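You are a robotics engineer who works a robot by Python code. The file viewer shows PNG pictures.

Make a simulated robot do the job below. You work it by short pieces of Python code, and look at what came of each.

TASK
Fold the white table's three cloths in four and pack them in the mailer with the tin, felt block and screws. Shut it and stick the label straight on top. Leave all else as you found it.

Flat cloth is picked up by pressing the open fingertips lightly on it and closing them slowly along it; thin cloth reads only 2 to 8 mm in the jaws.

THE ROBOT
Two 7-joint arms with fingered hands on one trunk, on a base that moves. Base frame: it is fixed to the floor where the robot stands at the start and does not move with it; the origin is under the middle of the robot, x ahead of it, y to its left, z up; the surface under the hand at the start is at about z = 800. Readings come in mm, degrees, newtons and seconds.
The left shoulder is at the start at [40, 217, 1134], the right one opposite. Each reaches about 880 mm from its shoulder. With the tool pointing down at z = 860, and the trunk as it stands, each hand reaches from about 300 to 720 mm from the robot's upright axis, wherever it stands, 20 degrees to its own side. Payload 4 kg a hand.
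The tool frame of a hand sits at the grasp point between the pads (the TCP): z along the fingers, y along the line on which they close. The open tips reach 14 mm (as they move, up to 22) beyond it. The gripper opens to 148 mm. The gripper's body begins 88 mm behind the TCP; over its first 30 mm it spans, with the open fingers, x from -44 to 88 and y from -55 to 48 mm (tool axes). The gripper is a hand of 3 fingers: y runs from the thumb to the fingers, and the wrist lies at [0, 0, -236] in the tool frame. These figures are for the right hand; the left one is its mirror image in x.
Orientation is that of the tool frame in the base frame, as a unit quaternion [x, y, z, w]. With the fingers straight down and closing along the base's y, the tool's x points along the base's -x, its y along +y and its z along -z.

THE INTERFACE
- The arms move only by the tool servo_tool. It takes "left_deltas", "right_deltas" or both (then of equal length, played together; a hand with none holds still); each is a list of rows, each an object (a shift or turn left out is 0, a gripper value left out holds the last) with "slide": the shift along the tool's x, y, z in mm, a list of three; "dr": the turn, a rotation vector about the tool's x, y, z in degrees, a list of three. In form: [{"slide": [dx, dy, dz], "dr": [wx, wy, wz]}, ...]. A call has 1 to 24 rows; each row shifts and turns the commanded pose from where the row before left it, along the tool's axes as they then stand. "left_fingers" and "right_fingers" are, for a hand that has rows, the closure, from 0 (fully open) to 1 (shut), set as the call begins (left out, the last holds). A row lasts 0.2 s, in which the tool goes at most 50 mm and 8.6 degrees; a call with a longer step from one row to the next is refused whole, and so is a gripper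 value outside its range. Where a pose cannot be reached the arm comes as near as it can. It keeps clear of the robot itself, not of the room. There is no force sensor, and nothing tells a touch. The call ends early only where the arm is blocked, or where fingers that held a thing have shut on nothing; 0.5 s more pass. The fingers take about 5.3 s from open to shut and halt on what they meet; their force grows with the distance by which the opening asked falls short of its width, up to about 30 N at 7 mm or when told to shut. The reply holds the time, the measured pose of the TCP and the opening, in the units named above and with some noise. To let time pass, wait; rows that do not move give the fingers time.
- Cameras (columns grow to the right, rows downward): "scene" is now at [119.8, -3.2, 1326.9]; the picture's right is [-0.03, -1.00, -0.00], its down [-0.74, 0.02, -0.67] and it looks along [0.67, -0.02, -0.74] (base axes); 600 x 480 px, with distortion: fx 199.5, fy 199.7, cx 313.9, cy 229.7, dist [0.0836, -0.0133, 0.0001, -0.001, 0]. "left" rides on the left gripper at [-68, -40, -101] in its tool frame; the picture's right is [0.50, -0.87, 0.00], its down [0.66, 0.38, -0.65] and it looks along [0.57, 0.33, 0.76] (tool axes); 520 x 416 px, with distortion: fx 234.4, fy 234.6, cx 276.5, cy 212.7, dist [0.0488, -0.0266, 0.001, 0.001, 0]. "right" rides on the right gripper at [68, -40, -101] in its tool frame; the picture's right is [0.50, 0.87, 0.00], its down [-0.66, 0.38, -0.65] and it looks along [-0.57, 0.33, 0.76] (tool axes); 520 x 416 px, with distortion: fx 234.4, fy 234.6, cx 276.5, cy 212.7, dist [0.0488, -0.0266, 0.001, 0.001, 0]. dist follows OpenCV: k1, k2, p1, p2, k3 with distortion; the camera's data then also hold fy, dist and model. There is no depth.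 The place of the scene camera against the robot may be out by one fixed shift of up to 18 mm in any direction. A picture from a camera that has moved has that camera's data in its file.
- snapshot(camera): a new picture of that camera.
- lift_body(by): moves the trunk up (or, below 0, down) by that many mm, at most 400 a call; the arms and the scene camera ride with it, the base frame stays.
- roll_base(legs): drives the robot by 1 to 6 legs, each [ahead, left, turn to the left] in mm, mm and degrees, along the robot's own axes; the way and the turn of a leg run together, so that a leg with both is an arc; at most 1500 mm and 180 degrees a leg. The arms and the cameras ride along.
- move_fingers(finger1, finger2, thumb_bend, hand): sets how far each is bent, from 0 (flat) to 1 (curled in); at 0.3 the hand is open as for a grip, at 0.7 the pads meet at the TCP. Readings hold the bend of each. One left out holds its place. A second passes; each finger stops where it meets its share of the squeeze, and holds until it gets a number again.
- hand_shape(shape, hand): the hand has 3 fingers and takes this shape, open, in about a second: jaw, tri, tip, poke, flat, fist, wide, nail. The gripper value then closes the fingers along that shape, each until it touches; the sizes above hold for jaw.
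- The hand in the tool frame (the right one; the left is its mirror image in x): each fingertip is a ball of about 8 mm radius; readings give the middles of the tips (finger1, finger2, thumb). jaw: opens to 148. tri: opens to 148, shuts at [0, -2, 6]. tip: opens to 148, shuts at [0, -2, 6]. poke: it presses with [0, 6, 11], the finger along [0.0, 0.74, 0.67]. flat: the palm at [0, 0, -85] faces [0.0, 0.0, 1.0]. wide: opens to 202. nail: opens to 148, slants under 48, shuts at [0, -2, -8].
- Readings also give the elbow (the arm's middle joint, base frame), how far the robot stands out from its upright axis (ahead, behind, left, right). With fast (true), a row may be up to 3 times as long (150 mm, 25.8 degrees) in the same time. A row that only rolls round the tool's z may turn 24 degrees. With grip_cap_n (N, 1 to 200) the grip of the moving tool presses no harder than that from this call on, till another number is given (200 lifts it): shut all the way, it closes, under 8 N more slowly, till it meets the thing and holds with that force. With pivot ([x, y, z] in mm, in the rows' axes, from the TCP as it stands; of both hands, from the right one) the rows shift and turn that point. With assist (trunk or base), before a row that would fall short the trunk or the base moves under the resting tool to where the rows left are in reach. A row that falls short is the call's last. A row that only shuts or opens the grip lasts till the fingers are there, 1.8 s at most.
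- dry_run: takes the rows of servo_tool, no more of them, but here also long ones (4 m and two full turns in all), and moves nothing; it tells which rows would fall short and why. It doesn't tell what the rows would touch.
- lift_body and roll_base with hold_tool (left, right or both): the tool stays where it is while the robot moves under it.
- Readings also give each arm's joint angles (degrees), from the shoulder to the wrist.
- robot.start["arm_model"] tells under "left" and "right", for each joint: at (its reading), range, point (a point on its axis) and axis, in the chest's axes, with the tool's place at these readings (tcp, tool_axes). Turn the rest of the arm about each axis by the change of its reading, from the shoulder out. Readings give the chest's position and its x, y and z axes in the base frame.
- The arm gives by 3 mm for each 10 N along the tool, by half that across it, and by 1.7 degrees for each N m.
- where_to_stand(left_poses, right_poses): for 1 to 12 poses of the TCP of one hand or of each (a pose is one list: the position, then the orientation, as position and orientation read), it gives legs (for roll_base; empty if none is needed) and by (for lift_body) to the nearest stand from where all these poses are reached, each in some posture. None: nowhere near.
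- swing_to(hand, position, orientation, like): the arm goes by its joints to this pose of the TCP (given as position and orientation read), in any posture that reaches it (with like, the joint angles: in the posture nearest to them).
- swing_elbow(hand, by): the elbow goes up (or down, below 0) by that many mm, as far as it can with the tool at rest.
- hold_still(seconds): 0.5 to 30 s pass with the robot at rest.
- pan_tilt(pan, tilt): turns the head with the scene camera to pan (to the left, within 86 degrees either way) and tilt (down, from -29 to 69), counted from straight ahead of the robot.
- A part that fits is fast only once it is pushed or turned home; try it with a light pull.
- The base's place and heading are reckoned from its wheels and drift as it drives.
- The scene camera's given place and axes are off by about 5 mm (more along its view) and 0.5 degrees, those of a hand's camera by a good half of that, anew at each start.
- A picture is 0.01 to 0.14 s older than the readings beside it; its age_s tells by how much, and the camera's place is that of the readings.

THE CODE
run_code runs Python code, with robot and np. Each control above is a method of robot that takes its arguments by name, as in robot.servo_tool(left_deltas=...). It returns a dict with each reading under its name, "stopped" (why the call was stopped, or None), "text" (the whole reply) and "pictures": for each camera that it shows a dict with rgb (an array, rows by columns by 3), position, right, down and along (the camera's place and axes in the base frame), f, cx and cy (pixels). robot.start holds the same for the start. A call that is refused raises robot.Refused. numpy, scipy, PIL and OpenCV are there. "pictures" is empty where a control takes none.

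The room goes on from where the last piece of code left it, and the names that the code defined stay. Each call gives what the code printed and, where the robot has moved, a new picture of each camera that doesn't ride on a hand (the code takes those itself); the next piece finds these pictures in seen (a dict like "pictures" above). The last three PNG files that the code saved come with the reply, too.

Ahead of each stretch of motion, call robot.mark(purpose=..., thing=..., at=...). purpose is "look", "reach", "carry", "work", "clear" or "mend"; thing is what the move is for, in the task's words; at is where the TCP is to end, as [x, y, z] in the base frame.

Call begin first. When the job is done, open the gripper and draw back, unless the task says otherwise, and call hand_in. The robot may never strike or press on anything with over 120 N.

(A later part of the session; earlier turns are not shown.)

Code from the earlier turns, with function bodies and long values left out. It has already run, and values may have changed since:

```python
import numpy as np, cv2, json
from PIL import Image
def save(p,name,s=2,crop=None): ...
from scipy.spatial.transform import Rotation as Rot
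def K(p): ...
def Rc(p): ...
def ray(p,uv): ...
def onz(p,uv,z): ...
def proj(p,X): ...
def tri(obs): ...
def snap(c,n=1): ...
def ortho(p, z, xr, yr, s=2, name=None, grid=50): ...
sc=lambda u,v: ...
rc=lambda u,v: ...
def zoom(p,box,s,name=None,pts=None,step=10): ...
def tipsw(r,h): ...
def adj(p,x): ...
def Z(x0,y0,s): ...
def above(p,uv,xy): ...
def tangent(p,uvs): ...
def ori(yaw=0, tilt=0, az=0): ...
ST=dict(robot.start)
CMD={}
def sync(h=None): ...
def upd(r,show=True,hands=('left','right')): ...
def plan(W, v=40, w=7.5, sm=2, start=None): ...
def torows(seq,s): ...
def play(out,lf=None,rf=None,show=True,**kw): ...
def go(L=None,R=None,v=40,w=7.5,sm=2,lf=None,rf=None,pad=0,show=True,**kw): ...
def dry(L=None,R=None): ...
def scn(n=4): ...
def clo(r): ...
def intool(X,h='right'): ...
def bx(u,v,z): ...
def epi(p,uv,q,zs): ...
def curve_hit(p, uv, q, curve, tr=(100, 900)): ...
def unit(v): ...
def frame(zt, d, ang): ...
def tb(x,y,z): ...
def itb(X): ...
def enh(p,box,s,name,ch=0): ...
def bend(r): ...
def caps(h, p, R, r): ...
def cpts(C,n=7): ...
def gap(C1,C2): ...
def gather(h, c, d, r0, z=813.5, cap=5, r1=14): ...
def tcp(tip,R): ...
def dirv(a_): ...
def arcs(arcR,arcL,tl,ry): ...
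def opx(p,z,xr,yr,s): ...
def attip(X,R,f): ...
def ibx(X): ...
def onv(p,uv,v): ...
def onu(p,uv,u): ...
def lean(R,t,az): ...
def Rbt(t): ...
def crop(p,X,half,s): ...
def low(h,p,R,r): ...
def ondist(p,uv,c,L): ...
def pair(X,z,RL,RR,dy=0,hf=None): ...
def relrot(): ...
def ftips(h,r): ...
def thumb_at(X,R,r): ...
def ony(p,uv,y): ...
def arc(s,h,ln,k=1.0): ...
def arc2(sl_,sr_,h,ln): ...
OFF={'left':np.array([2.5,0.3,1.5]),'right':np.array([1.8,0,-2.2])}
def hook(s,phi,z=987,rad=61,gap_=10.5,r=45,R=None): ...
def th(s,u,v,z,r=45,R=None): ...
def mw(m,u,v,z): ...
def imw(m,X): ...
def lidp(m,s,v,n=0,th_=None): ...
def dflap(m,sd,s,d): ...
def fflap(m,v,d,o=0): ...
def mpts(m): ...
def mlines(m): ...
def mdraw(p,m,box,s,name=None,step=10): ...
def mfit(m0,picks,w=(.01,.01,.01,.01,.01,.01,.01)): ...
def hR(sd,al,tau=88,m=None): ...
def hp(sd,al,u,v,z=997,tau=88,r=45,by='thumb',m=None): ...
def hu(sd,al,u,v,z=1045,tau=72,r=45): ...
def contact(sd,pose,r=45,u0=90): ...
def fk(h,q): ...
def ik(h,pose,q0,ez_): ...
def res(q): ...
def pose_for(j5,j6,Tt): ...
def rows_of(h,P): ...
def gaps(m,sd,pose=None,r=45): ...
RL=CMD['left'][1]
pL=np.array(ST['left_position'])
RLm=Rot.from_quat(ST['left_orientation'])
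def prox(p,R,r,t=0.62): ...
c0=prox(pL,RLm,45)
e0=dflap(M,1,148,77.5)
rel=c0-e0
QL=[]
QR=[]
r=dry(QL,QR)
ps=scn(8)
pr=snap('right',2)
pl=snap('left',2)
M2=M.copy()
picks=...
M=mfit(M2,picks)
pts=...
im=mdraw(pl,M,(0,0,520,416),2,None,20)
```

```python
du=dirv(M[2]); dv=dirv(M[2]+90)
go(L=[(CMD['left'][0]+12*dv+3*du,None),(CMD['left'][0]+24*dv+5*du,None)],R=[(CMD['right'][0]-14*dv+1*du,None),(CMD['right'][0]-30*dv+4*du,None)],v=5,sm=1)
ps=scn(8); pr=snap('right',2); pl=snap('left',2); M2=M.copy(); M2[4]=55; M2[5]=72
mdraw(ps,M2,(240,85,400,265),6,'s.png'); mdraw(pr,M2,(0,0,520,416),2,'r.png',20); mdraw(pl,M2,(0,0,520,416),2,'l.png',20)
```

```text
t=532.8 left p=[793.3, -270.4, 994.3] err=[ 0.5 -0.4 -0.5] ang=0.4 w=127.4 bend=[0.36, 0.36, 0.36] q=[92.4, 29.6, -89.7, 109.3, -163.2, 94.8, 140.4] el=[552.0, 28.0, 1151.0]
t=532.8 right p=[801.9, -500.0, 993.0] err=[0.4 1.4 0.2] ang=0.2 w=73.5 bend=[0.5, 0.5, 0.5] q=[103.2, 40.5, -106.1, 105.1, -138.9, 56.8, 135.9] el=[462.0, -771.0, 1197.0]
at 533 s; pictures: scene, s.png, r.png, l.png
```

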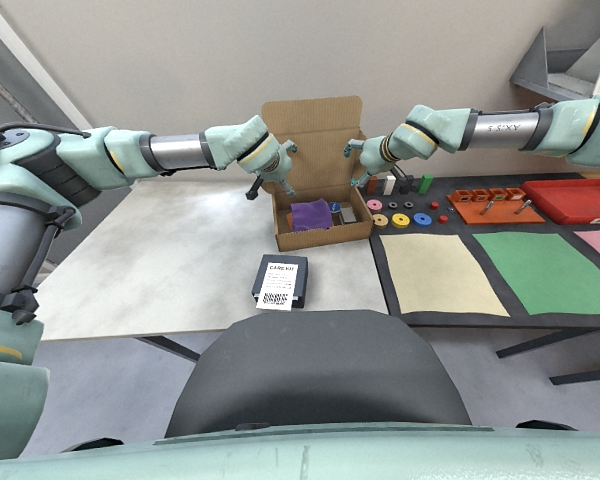

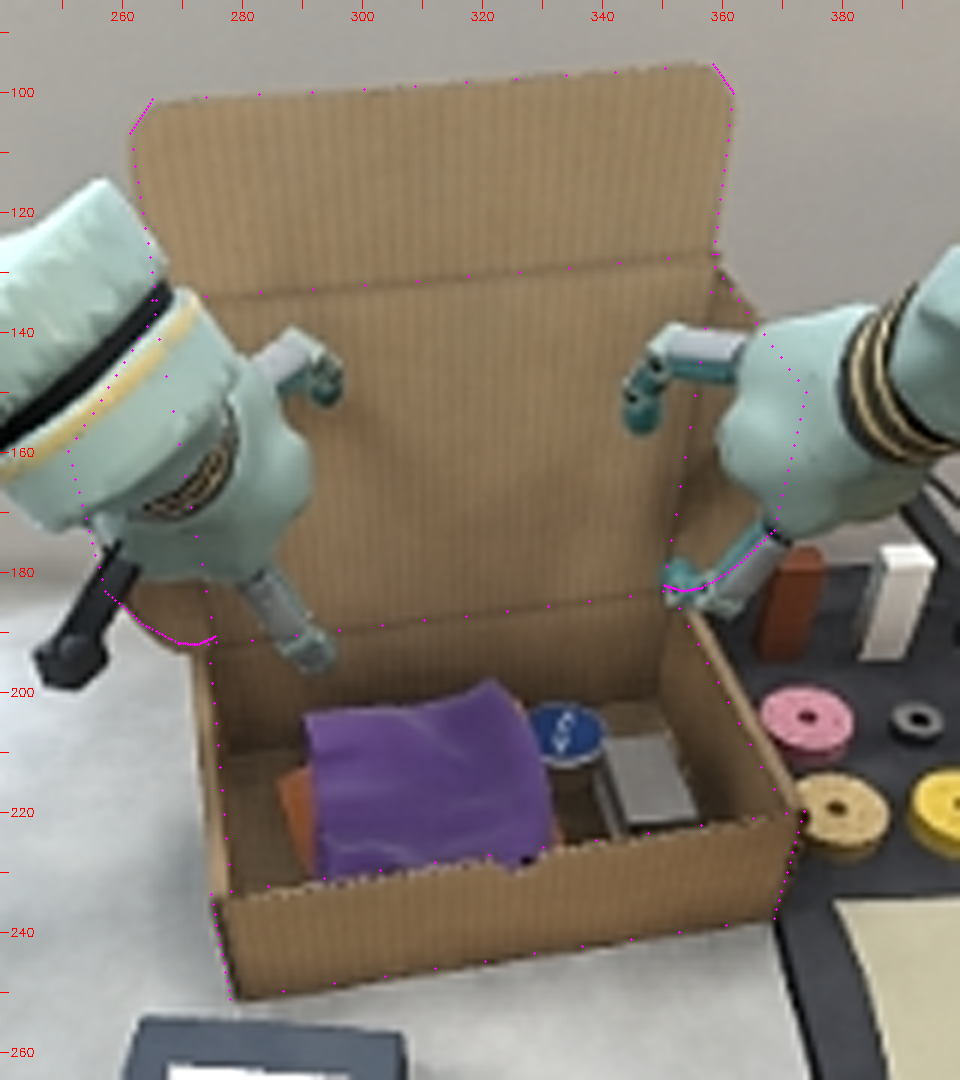

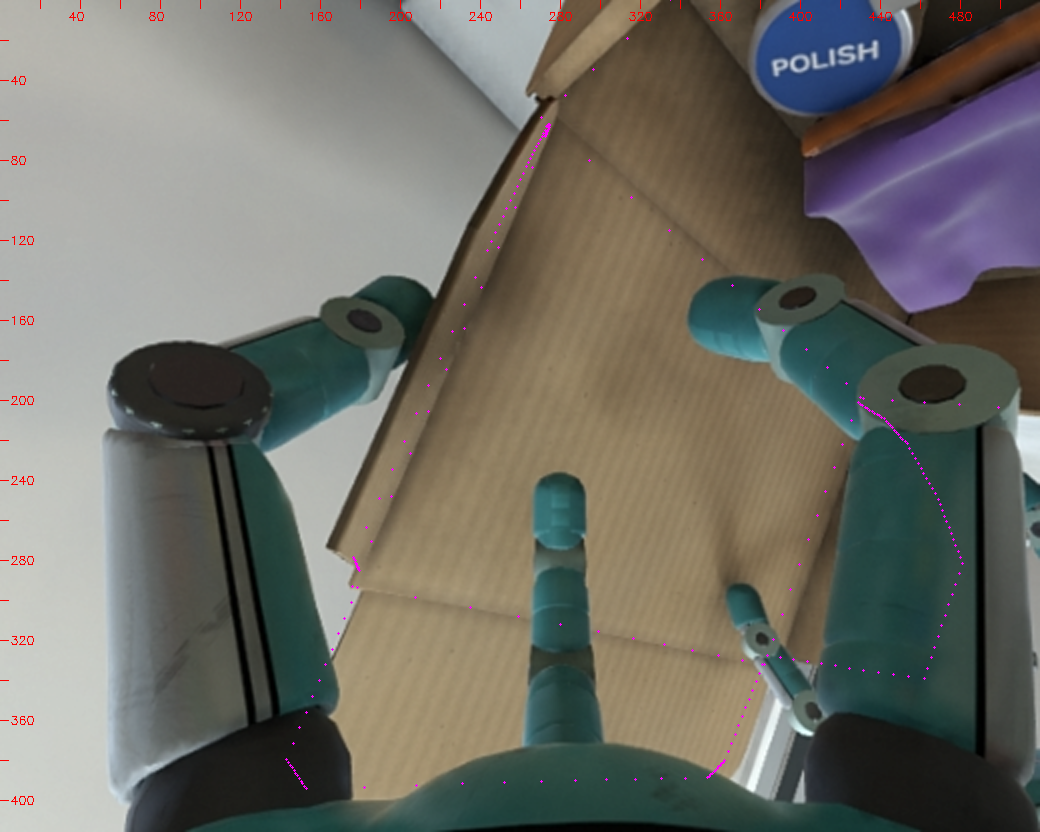

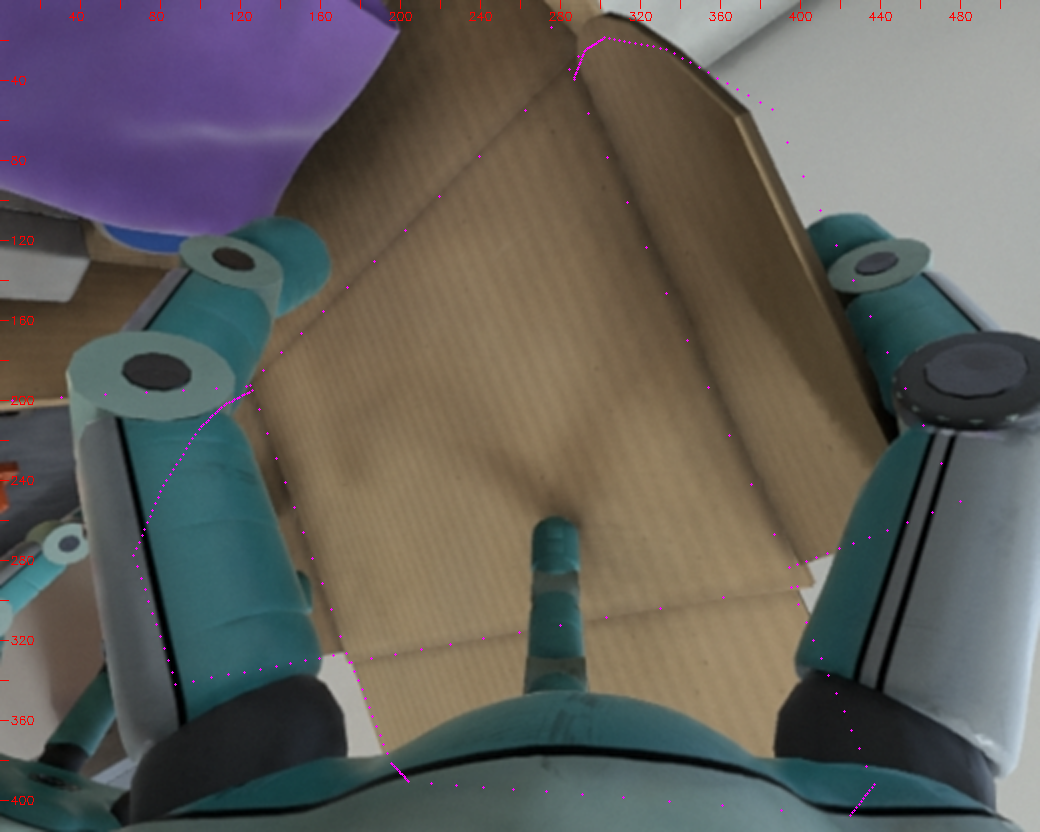

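```python
def tiparc(sd,ph,al,rho=55,tau=52,z=990,r=45,du_=0,u0=94.5):
    a=np.radians(ph); return hp(sd,al,u0-rho*np.sin(a)+10*np.cos(a)+du_,136.5+rho*np.cos(a)+10*np.sin(a),z,tau,r)
print(imw(M,tipsw(ST,'left'))[2],imw(M,tipsw(ST,'right'))[2])
A_L=[hp(1,-21,60,176,990,50,60),tiparc(1,57,-30)]; A_R=[hp(-1,-19,45,166,990,50),tiparc(-1,69,-30)]
B_L=[tiparc(1,p_,-30,du_=1) for p_ in (68,80,91,102)]; B_R=[tiparc(-1,p_,-30,du_=-1) for p_ in (79,89,98,106)]
r=dry(A_L+B_L,A_R+B_R); print(r['text'][:60])
if 'fall short' not in r['text']:
    go(L=A_L,R=A_R,v=3.2,w=2.2,sm=1,lf=clo(45)); print(imw(M,tipsw(ST,'left'))[2],imw(M,tipsw(ST,'right'))[2])
    go(L=B_L,R=B_R,v=5,sm=1); print(imw(M,tipsw(ST,'left'))[2],imw(M,tipsw(ST,'right'))[2])
    ps=scn(8); pr=snap('right',2); pl=snap('left',2); M2=M.copy(); M2[4]=102; M2[5]=106
    mdraw(ps,M2,(240,85,400,265),6,'s.png'); mdraw(pr,M2,(0,0,520,416),2,'r.png',20); mdraw(pl,M2,(0,0,520,416),2,'l.png',20)
```

```text
[ 66.  177.2 989.7] [  44.8 -165.4  988.4]
every row is in reach
left fingertips at the last pose, as now bent (base frame): [[721.0, -301.0, 942.0], [790.0, -333.0, 1040.0], [801.0, -218.0, 991.0]]
right fingertips at the last pose, as now bent (base frame): [[753.0, -466.0, 957.0], [792.0, -438.0, 1019.0], [812.0, -506.0, 988.0]]
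every row is in reach
left fingertips at the last pose, as n
t=536.4 left p=[776.3, -241.0, 995.1] err=[ 0.2 -0.2 -0.1] ang=0.3 w=73.8 bend=[0.5, 0.5, 0.5] q=[86.8, 42.5, -84.4, 116.7, -156.2, 76.3, 130.6] el=[513.0, 101.0, 1124.0]
t=536.4 right p=[793.6, -506.6, 991.5] err=[0.  1.2 0. ] ang=0.3 w=74.5 bend=[0.5, 0.5, 0.5] q=[101.6, 47.2, -106.7, 101.6, -115.0, 36.0, 108.5] el=[435.0, -803.0, 1183.0]
[ 56.1 175.3 990.7] [  48.7 -165.7  987.2]
t=539.0 left p=[765.8, -281.0, 994.2] err=[ 0.1  1.  -1. ] ang=0.3 w=73.8 bend=[0.5, 0.5, 0.5] q=[87.9, 36.7, -86.3, 117.5, -160.9, 81.3, 134.8] el=[533.0, 69.0, 1128.0]
t=539.0 right p=[781.0, -472.1, 991.6] err=[-0.5  2.1  0.1] ang=0.3 w=73.1 bend=[0.5, 0.5, 0.5] q=[101.5, 44.6, -106.2, 106.0, -125.2, 39.1, 119.7] el=[447.0, -791.0, 1185.0]
[ 41.8 136.5 990. ] [  39.3 -128.2  986.7]
at 539 s; pictures: scene, s.png, r.png, l.png
```

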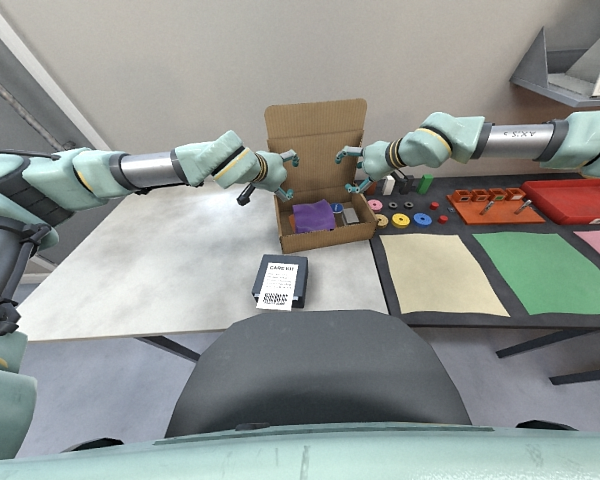

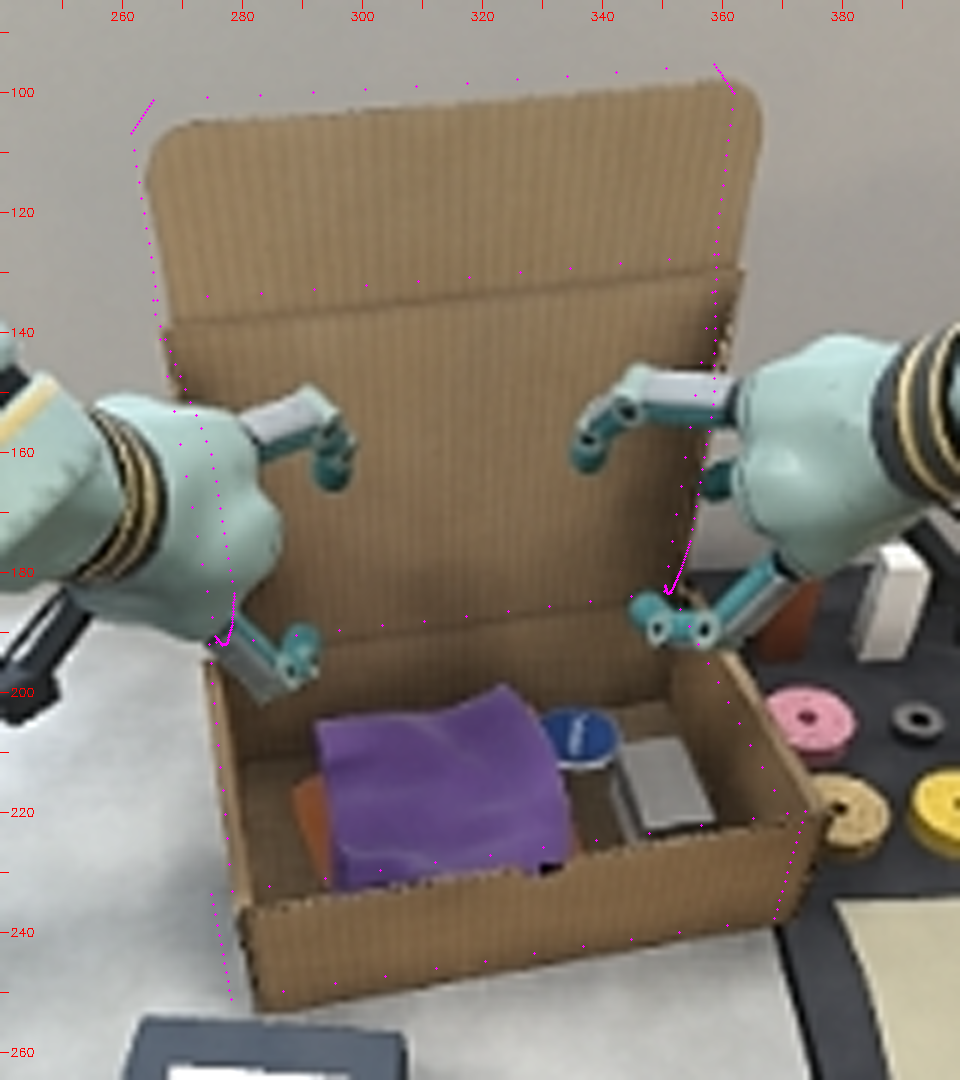

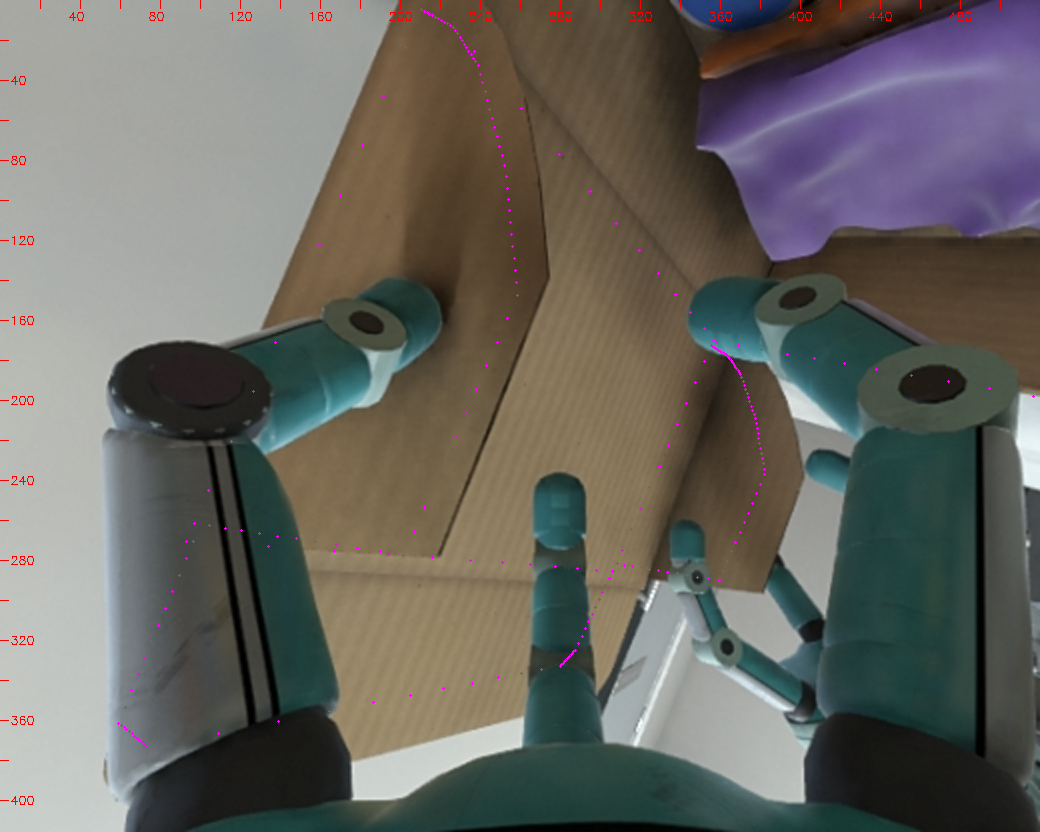

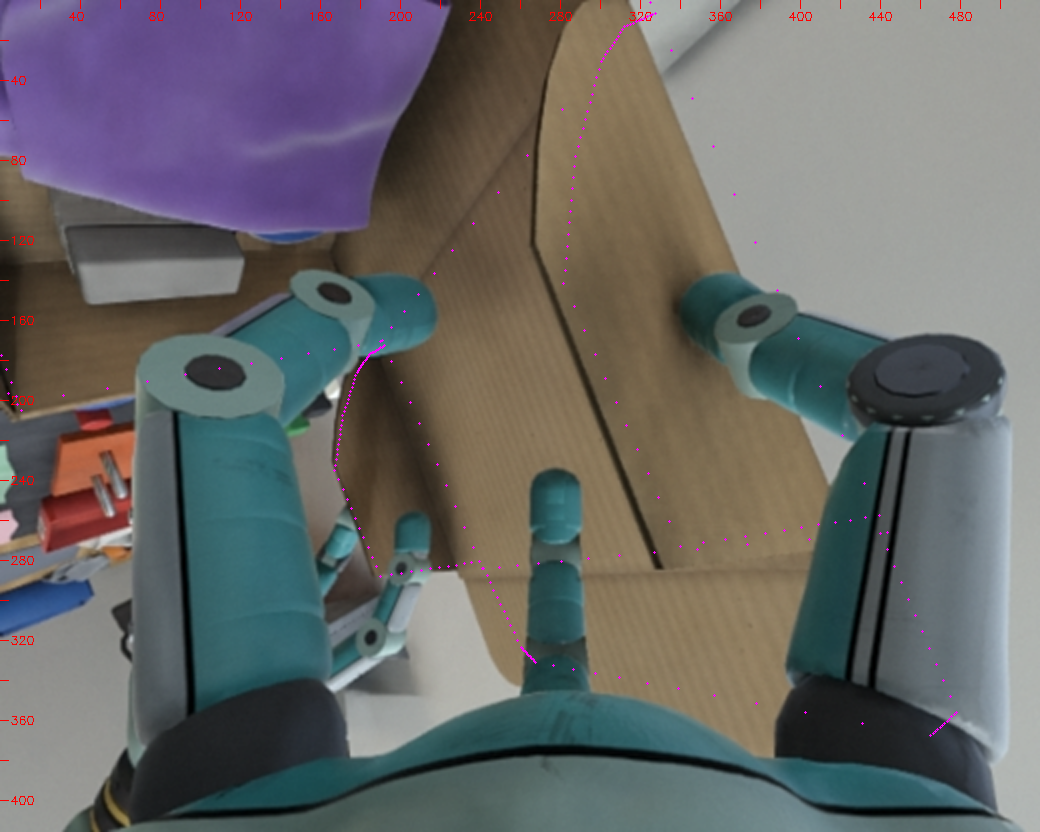

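```python
picks=[(ps,'fbL',(282.3,253.2)),(ps,'frL',(282,236.3)),(ps,'creaseR',(363,130)),(ps,'creaseL',(267.5,138.7)),(ps,'ffL',(266,109)),(ps,'ffR',(365,100)),(ps,'fbR',(372,238.3)),
(pr,'lowR',(274,138)),(pr,'topR',(220,278)),(pr,'lowL',(401,238)),(pr,'topL',(382,296)),(pl,'lowL',(266,122)),(pl,'topL',(330,284)),(pl,'lowR',(167,233)),(pl,'creaseR',(233,288))]
M=mfit(M2,picks)
print(imw(M,tipsw(ST,'left')).round(),imw(M,tipsw(ST,'right')).round()); print(gaps(M,1)); print(gaps(M,-1)); print(ST['left_fingertips'],ST['right_fingertips'])
print(mpts(M)['fbR'], onz(ps,[(373.5,221.5),(370.7,240),(374,258)],800), onz(ps,[(371,219)],815))
zoom(ps,(340,185,410,265),12,'s.png',step=5)
```

```text
fit [ 753.2 -389.     7.1   87.5   88.4  113.9    3.1] rms 1.61
[[  -3.   97.  960.]
 [  39.   72. 1021.]
 [  53.  142.  990.]] [[ -10.  -75.  957.]
 [  33.  -53. 1019.]
 [  43. -122.  987.]]
[(29.8, 0.51, (151.0, 77.5)), (13.8, 1.0, (115.0, 37.5)), (-2.9, 1.0, (106.0, 35.0))]
[(37.9, 1.0, (133.0, 52.5)), (15.8, 1.0, (112.0, 42.5)), (-0.5, 1.0, (103.0, 47.5))]
[[-39.3, 22.6, 5.8], [38.3, 22.0, 6.1], [-0.7, -45.3, 5.9]] [[39.0, 22.1, 6.0], [-39.4, 22.3, 6.4], [0.5, -44.2, 7.1]]
[ 675.6 -549.9  800. ] [[ 748.2 -577.   800. ]
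 [ 666.3 -543.7  800. ]
 [ 596.7 -533.9  800. ]] [[ 747.1 -564.4  815. ]]
at 539 s; pictures: s.png
```

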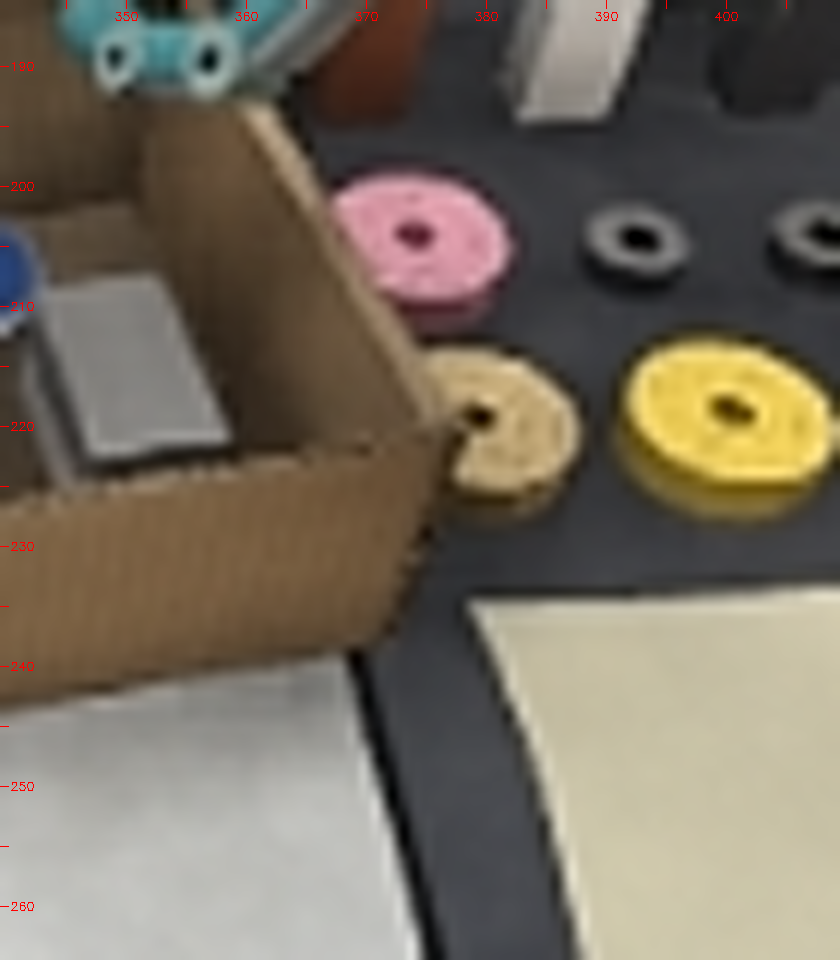

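```python
def tip_on(m,sd,s,rho):
    a=np.radians(m[4] if sd>0 else m[5]); return lidp(m,s,sd*(136.5+rho*np.cos(a)+9*np.sin(a)),rho*np.sin(a)-9*np.cos(a))
def follow(m0,m1,sd,s,rho,n=4):
    h='left' if sd>0 else 'right'; p0,R=CMD[h]; return [(p0+tip_on(m0+(m1-m0)*t,sd,s,rho)-tip_on(m0,sd,s,rho),R) for t in np.linspace(0,1,n+1)[1:]]
Mt=np.array([759,-363,-1,89.5,74,113,0])
Ma=M+(Mt-M)*0.15; Ma[4]=77
def chain(ms,sd,s,rho):
    h='left' if sd>0 else 'right'; p0,R=CMD[h]; return [(p0+tip_on(m,sd,s,rho)-tip_on(ms[0],sd,s,rho),R) for m in ms[1:]]
ms=[M,Ma,(Ma+Mt)/2,Mt]
QL=chain(ms,1,105,35); QR=chain(ms,-1,103,47.5); print([x[0].round() for x in QL],[x[0].round() for x in QR])
r=dry(QL,QR); print(r['text'][:40])
robot.mark(purpose='mend',thing='mailer',at=QR[-1][0].round().tolist())
go(L=QL,R=QR,v=4,sm=1)
ps=scn(8); pr=snap('right',2); pl=snap('left',2)
mdraw(ps,Mt,(240,85,400,265),6,'s.png'); mdraw(pr,Mt,(0,0,520,416),2,'r.png',20); mdraw(pl,Mt,(0,0,520,416),2,'l.png',20)
```

```text
[array([ 772., -272.,  995.]), array([ 786., -263.,  996.]), array([ 800., -254.,  997.])] [array([ 780., -471.,  992.]), array([ 777., -464.,  992.]), array([ 773., -456.,  993.])]
every row is in reach
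left fingertips at the last pose, as now bent (base frame): [[773.0, -267.0, 962.0], [817.0, -286.0, 1023.0], [823.0, -216.0, 993.0]]
right fingertips at the last pose, as now bent (base frame): [[745.0, -447.0, 959.0], [784.0, -419.0, 1021.0], [802.0, -487.0, 990.0]]
every row is in reach
left fingertips at
t=541.9 left p=[799.6, -254.2, 996.3] err=[-0.4  0.  -0.2] ang=0.2 w=73.8 bend=[0.5, 0.5, 0.5] q=[86.6, 39.3, -83.9, 111.0, -155.1, 74.2, 128.8] el=[524.0, 84.0, 1122.0]
t=541.9 right p=[773.1, -454.4, 993.9] err=[-0.   1.4  0.7] ang=0.3 w=73.1 bend=[0.5, 0.5, 0.5] q=[101.0, 43.2, -104.7, 108.2, -129.7, 42.1, 123.6] el=[453.0, -784.0, 1184.0]
at 542 s; pictures: scene, s.png, r.png, l.png
```

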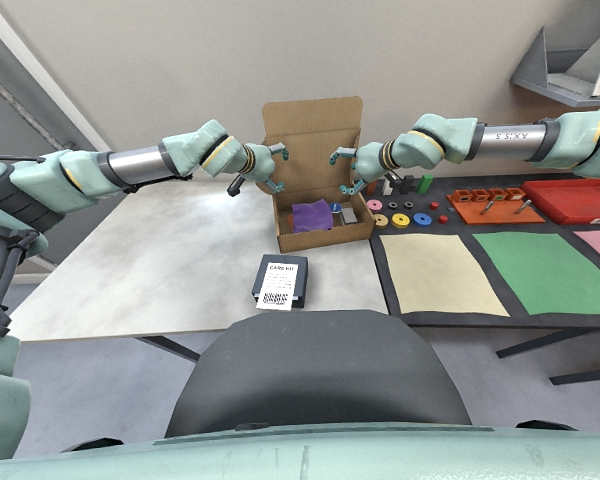

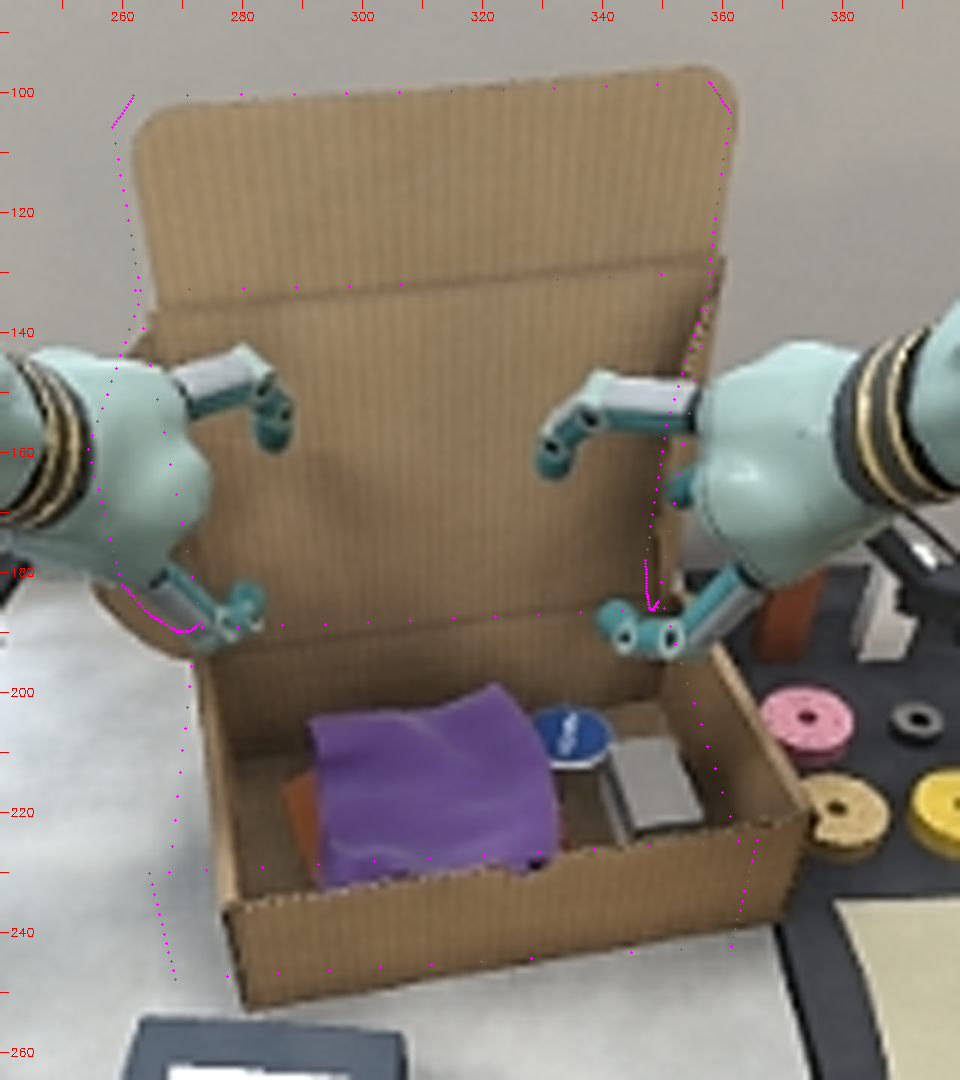

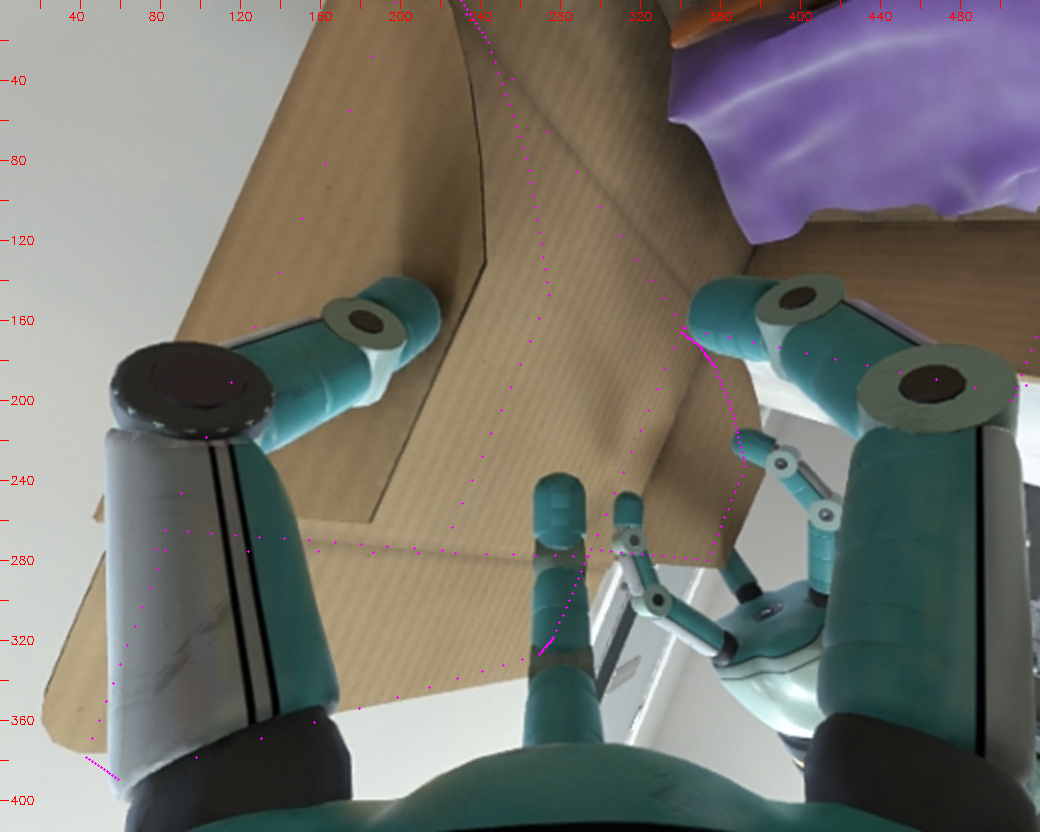

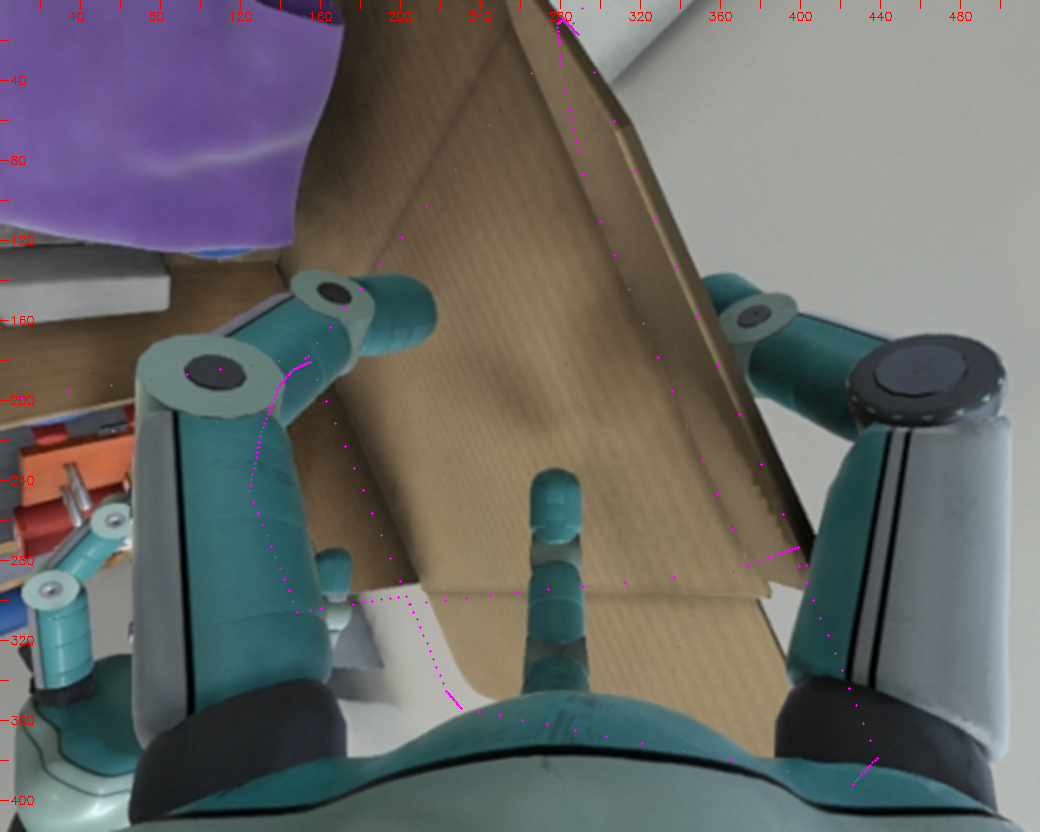

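```python
picks=[(ps,'fbL',(280.3,252.8)),(ps,'frL',(280,235.5)),(ps,'creaseR',(359.7,127.3)),(ps,'creaseL',(265.5,136.3)),(ps,'ffL',(264,106)),(ps,'ffR',(361,97.5)),(ps,'fbR',(370.3,238)),
(pr,'lowR',(243,132)),(pr,'topR',(185,261)),(pr,'topL',(361,283)),(pl,'lowL',(312,64)),(pl,'creaseL',(382,299)),(pl,'creaseR',(213,297))]
m0=M.copy(); m0[4]=55; m0[5]=122; M=mfit(m0,picks)
print(imw(M,tipsw(ST,'left')).round(),imw(M,tipsw(ST,'right')).round()); print(gaps(M,1)); print(gaps(M,-1)); print(ST['left_fingertips'],ST['right_fingertips'])
pl=snap('left',6); zoom(enh(pl) if False else pl,(300,100,440,300),5,'l.png')
```

```text
fit [ 757.4 -383.1    6.4   90.1   48.2  116.9    1.8] rms 1.27
[[  28.  114.  962.]
 [  69.   90. 1023.]
 [  83.  160.  992.]] [[ -20.  -62.  960.]
 [  23.  -39. 1021.]
 [  33. -110.  990.]]
[(-2.0, 0.45, (151.0, 77.5)), (13.3, 1.0, (115.0, 37.5)), (3.1, 1.0, (106.0, 25.0))]
[(35.1, 1.0, (133.0, 67.5)), (12.1, 1.0, (112.0, 60.0)), (-4.0, 1.0, (103.0, 65.0))]
[[-39.3, 22.6, 5.8], [38.3, 22.0, 6.1], [-0.7, -45.3, 5.9]] [[39.0, 22.1, 6.0], [-39.4, 22.3, 6.4], [0.6, -44.7, 5.6]]
at 542 s; pictures: l.png
```

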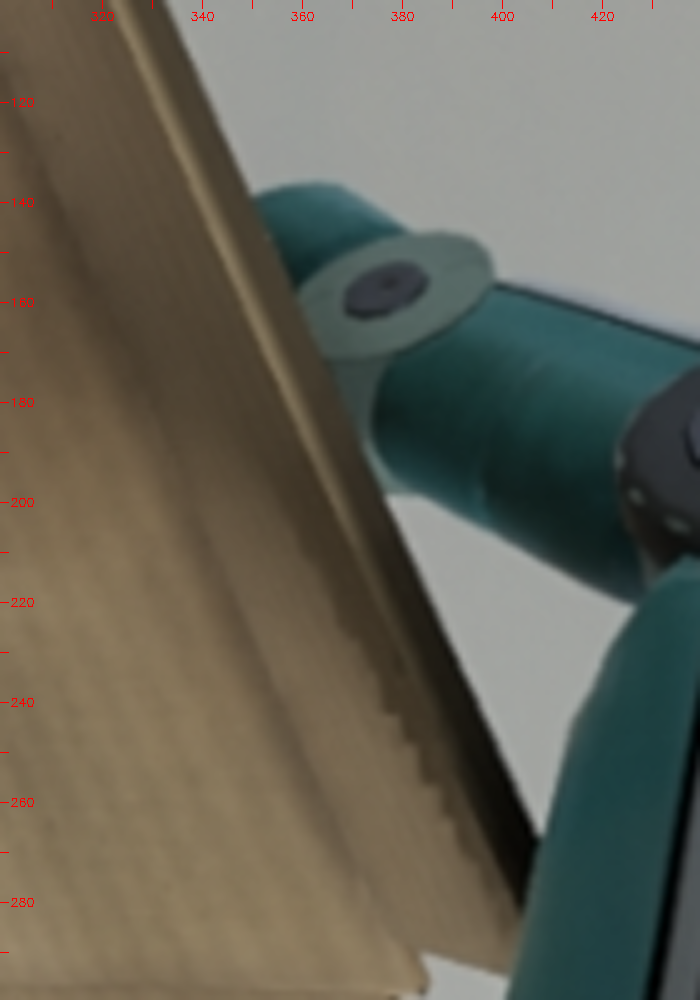

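```python
robot.mark(purpose='work',thing='mailer left dust flap',at=tiparc(1,25,-34,rho=56)[0].round().tolist())
QL=[hp(1,-35,86,178,991,52),hp(1,-34,84,200,990,52)]
r=dry(QL,None); print(r['text'][:40])
go(L=QL,v=6,sm=1)
ps=scn(8); pr=snap('right',2); pl=snap('left',2); M2=M.copy(); M2[4]=40
mdraw(ps,M2,(240,85,400,265),6,'s.png'); mdraw(pr,M2,(0,0,520,416),2,'r.png',20); mdraw(pl,M2,(0,0,520,416),2,'l.png',20)
```

```text
every row is in reach
left fingertips at the last pose, as now bent (base frame): [[769.0, -223.0, 960.0], [812.0, -246.0, 1022.0], [821.0, -175.0, 991.0]]
every row is in reach
left fingertips at
t=544.1 left p=[796.2, -212.2, 995.0] err=[ 0.1  0.2 -0.2] ang=0.0 w=73.8 bend=[0.5, 0.5, 0.5] q=[85.5, 46.5, -82.9, 111.9, -147.8, 66.8, 122.8] el=[497.0, 121.0, 1121.0]
at 544 s; pictures: scene, s.png, r.png, l.png
```

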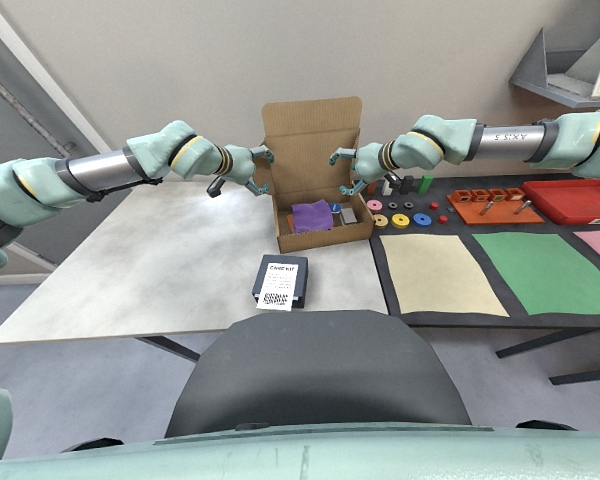

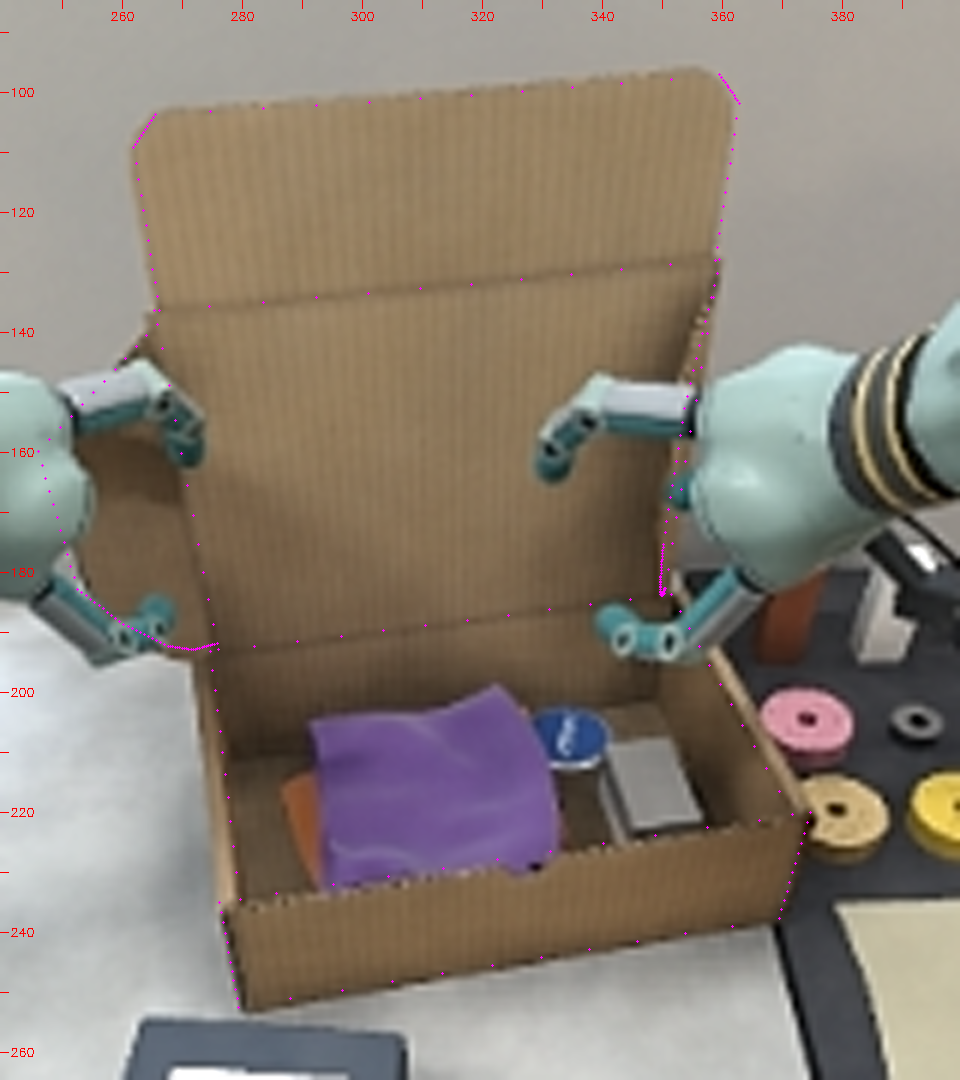

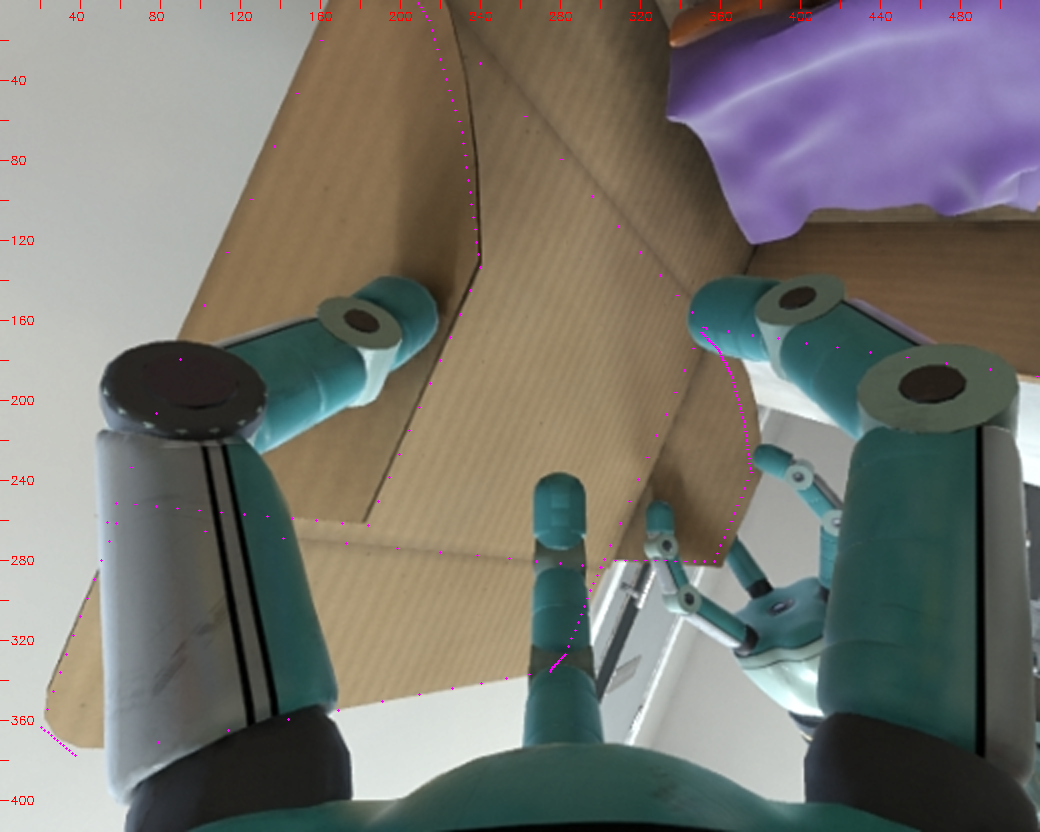

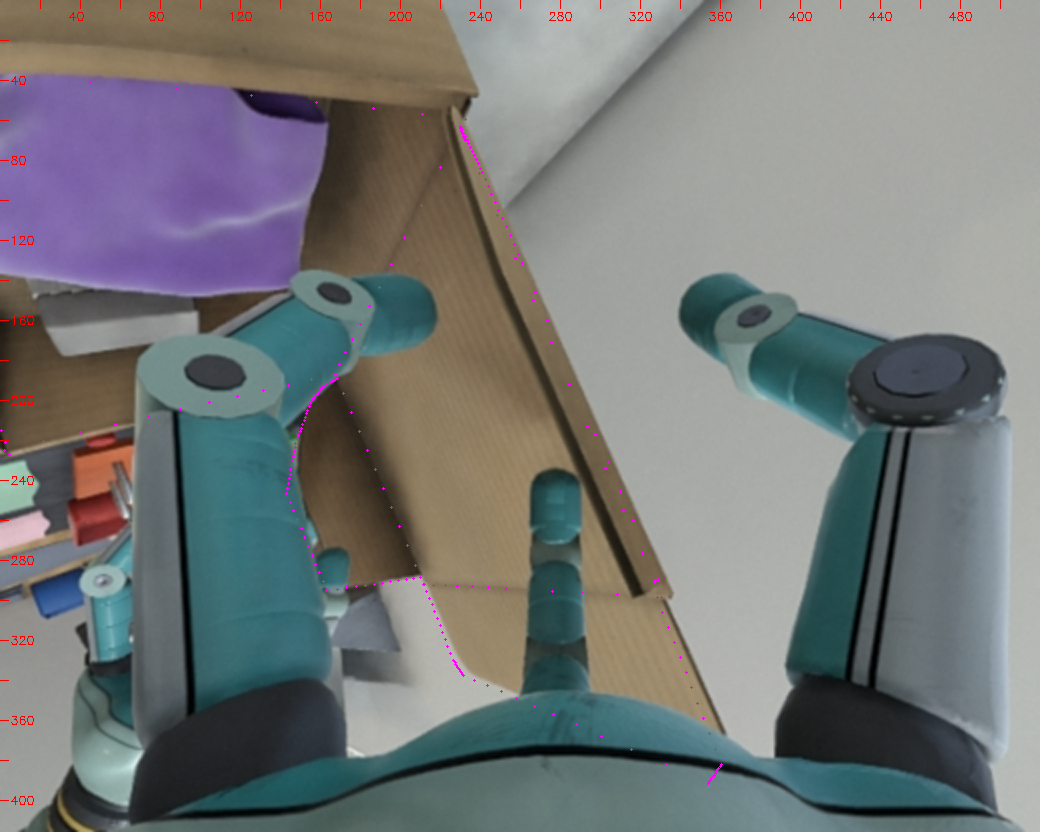

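```python
def tiparc(sd,ph,al,rho=58,tau=52,z=990,r=45,u0=93.3):
    a=np.radians(ph); return hp(sd,al,u0-rho*np.sin(a)+9*np.cos(a),136.5+rho*np.cos(a)+9*np.sin(a),z,tau,r)
QL=[hp(1,-34,66,192,990,52)]+[tiparc(1,p_,-34) for p_ in (48,62,76,90,104,116)]
EL=[tiparc(1,p_,-35) for p_ in (126,137)]; ER=[tiparc(-1,p_,-30,rho=r_) for p_,r_ in ((129,63),(137,61))]
print(imw(M,CMD['right'][0]),[imw(M,x[0]).round() for x in ER])
r=dry(QL+EL,None); print(r['text'][:40]); r=dry(None,ER); print(r['text'][:40])
robot.mark(purpose='work',thing='mailer dust flaps',at=EL[-1][0].round().tolist())
go(L=QL,v=7,sm=1)
go(L=EL,R=ER,v=4,sm=1)
ps=scn(8); pr=snap('right',2); pl=snap('left',2); M2=M.copy(); M2[4]=135; M2[5]=135
mdraw(ps,M2,(240,85,400,265),6,'s.png'); mdraw(pr,M2,(0,0,520,416),2,'r.png',20); mdraw(pl,M2,(0,0,520,416),2,'l.png',20)
```

```text
[  7.6 -74.  993.2] [array([ 14., -67., 991.]), array([ 20., -62., 991.])]
every row is in reach
left fingertips at the last pose, as now bent (base frame): [[743.0, -326.0, 960.0], [785.0, -349.0, 1022.0], [796.0, -279.0, 991.0]]
every row is in reach
left fingertips at
every row is in reach
right fingertips at the last pose, as now bent (base frame): [[756.0, -434.0, 957.0], [795.0, -405.0, 1019.0], [814.0, -474.0, 989.0]]
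every row is in reach
right fingertips a
t=547.7 left p=[758.7, -297.5, 995.0] err=[ 0.1  0.4 -0.2] ang=0.1 w=73.5 bend=[0.5, 0.5, 0.5] q=[87.2, 35.6, -85.1, 117.5, -159.5, 80.2, 132.7] el=[536.0, 63.0, 1124.0]
t=549.6 left p=[769.7, -315.2, 995.0] err=[-0.2 -0.  -0.2] ang=0.2 w=73.1 bend=[0.5, 0.5, 0.5] q=[86.8, 32.8, -84.6, 113.7, -158.6, 78.8, 131.4] el=[544.0, 47.0, 1122.0]
t=549.6 right p=[783.8, -440.4, 991.8] err=[-0.6  1.7  0.3] ang=0.3 w=73.1 bend=[0.5, 0.5, 0.5] q=[100.3, 40.6, -104.4, 105.1, -127.8, 41.3, 121.9] el=[465.0, -771.0, 1183.0]
at 550 s; pictures: scene, s.png, r.png, l.png
```

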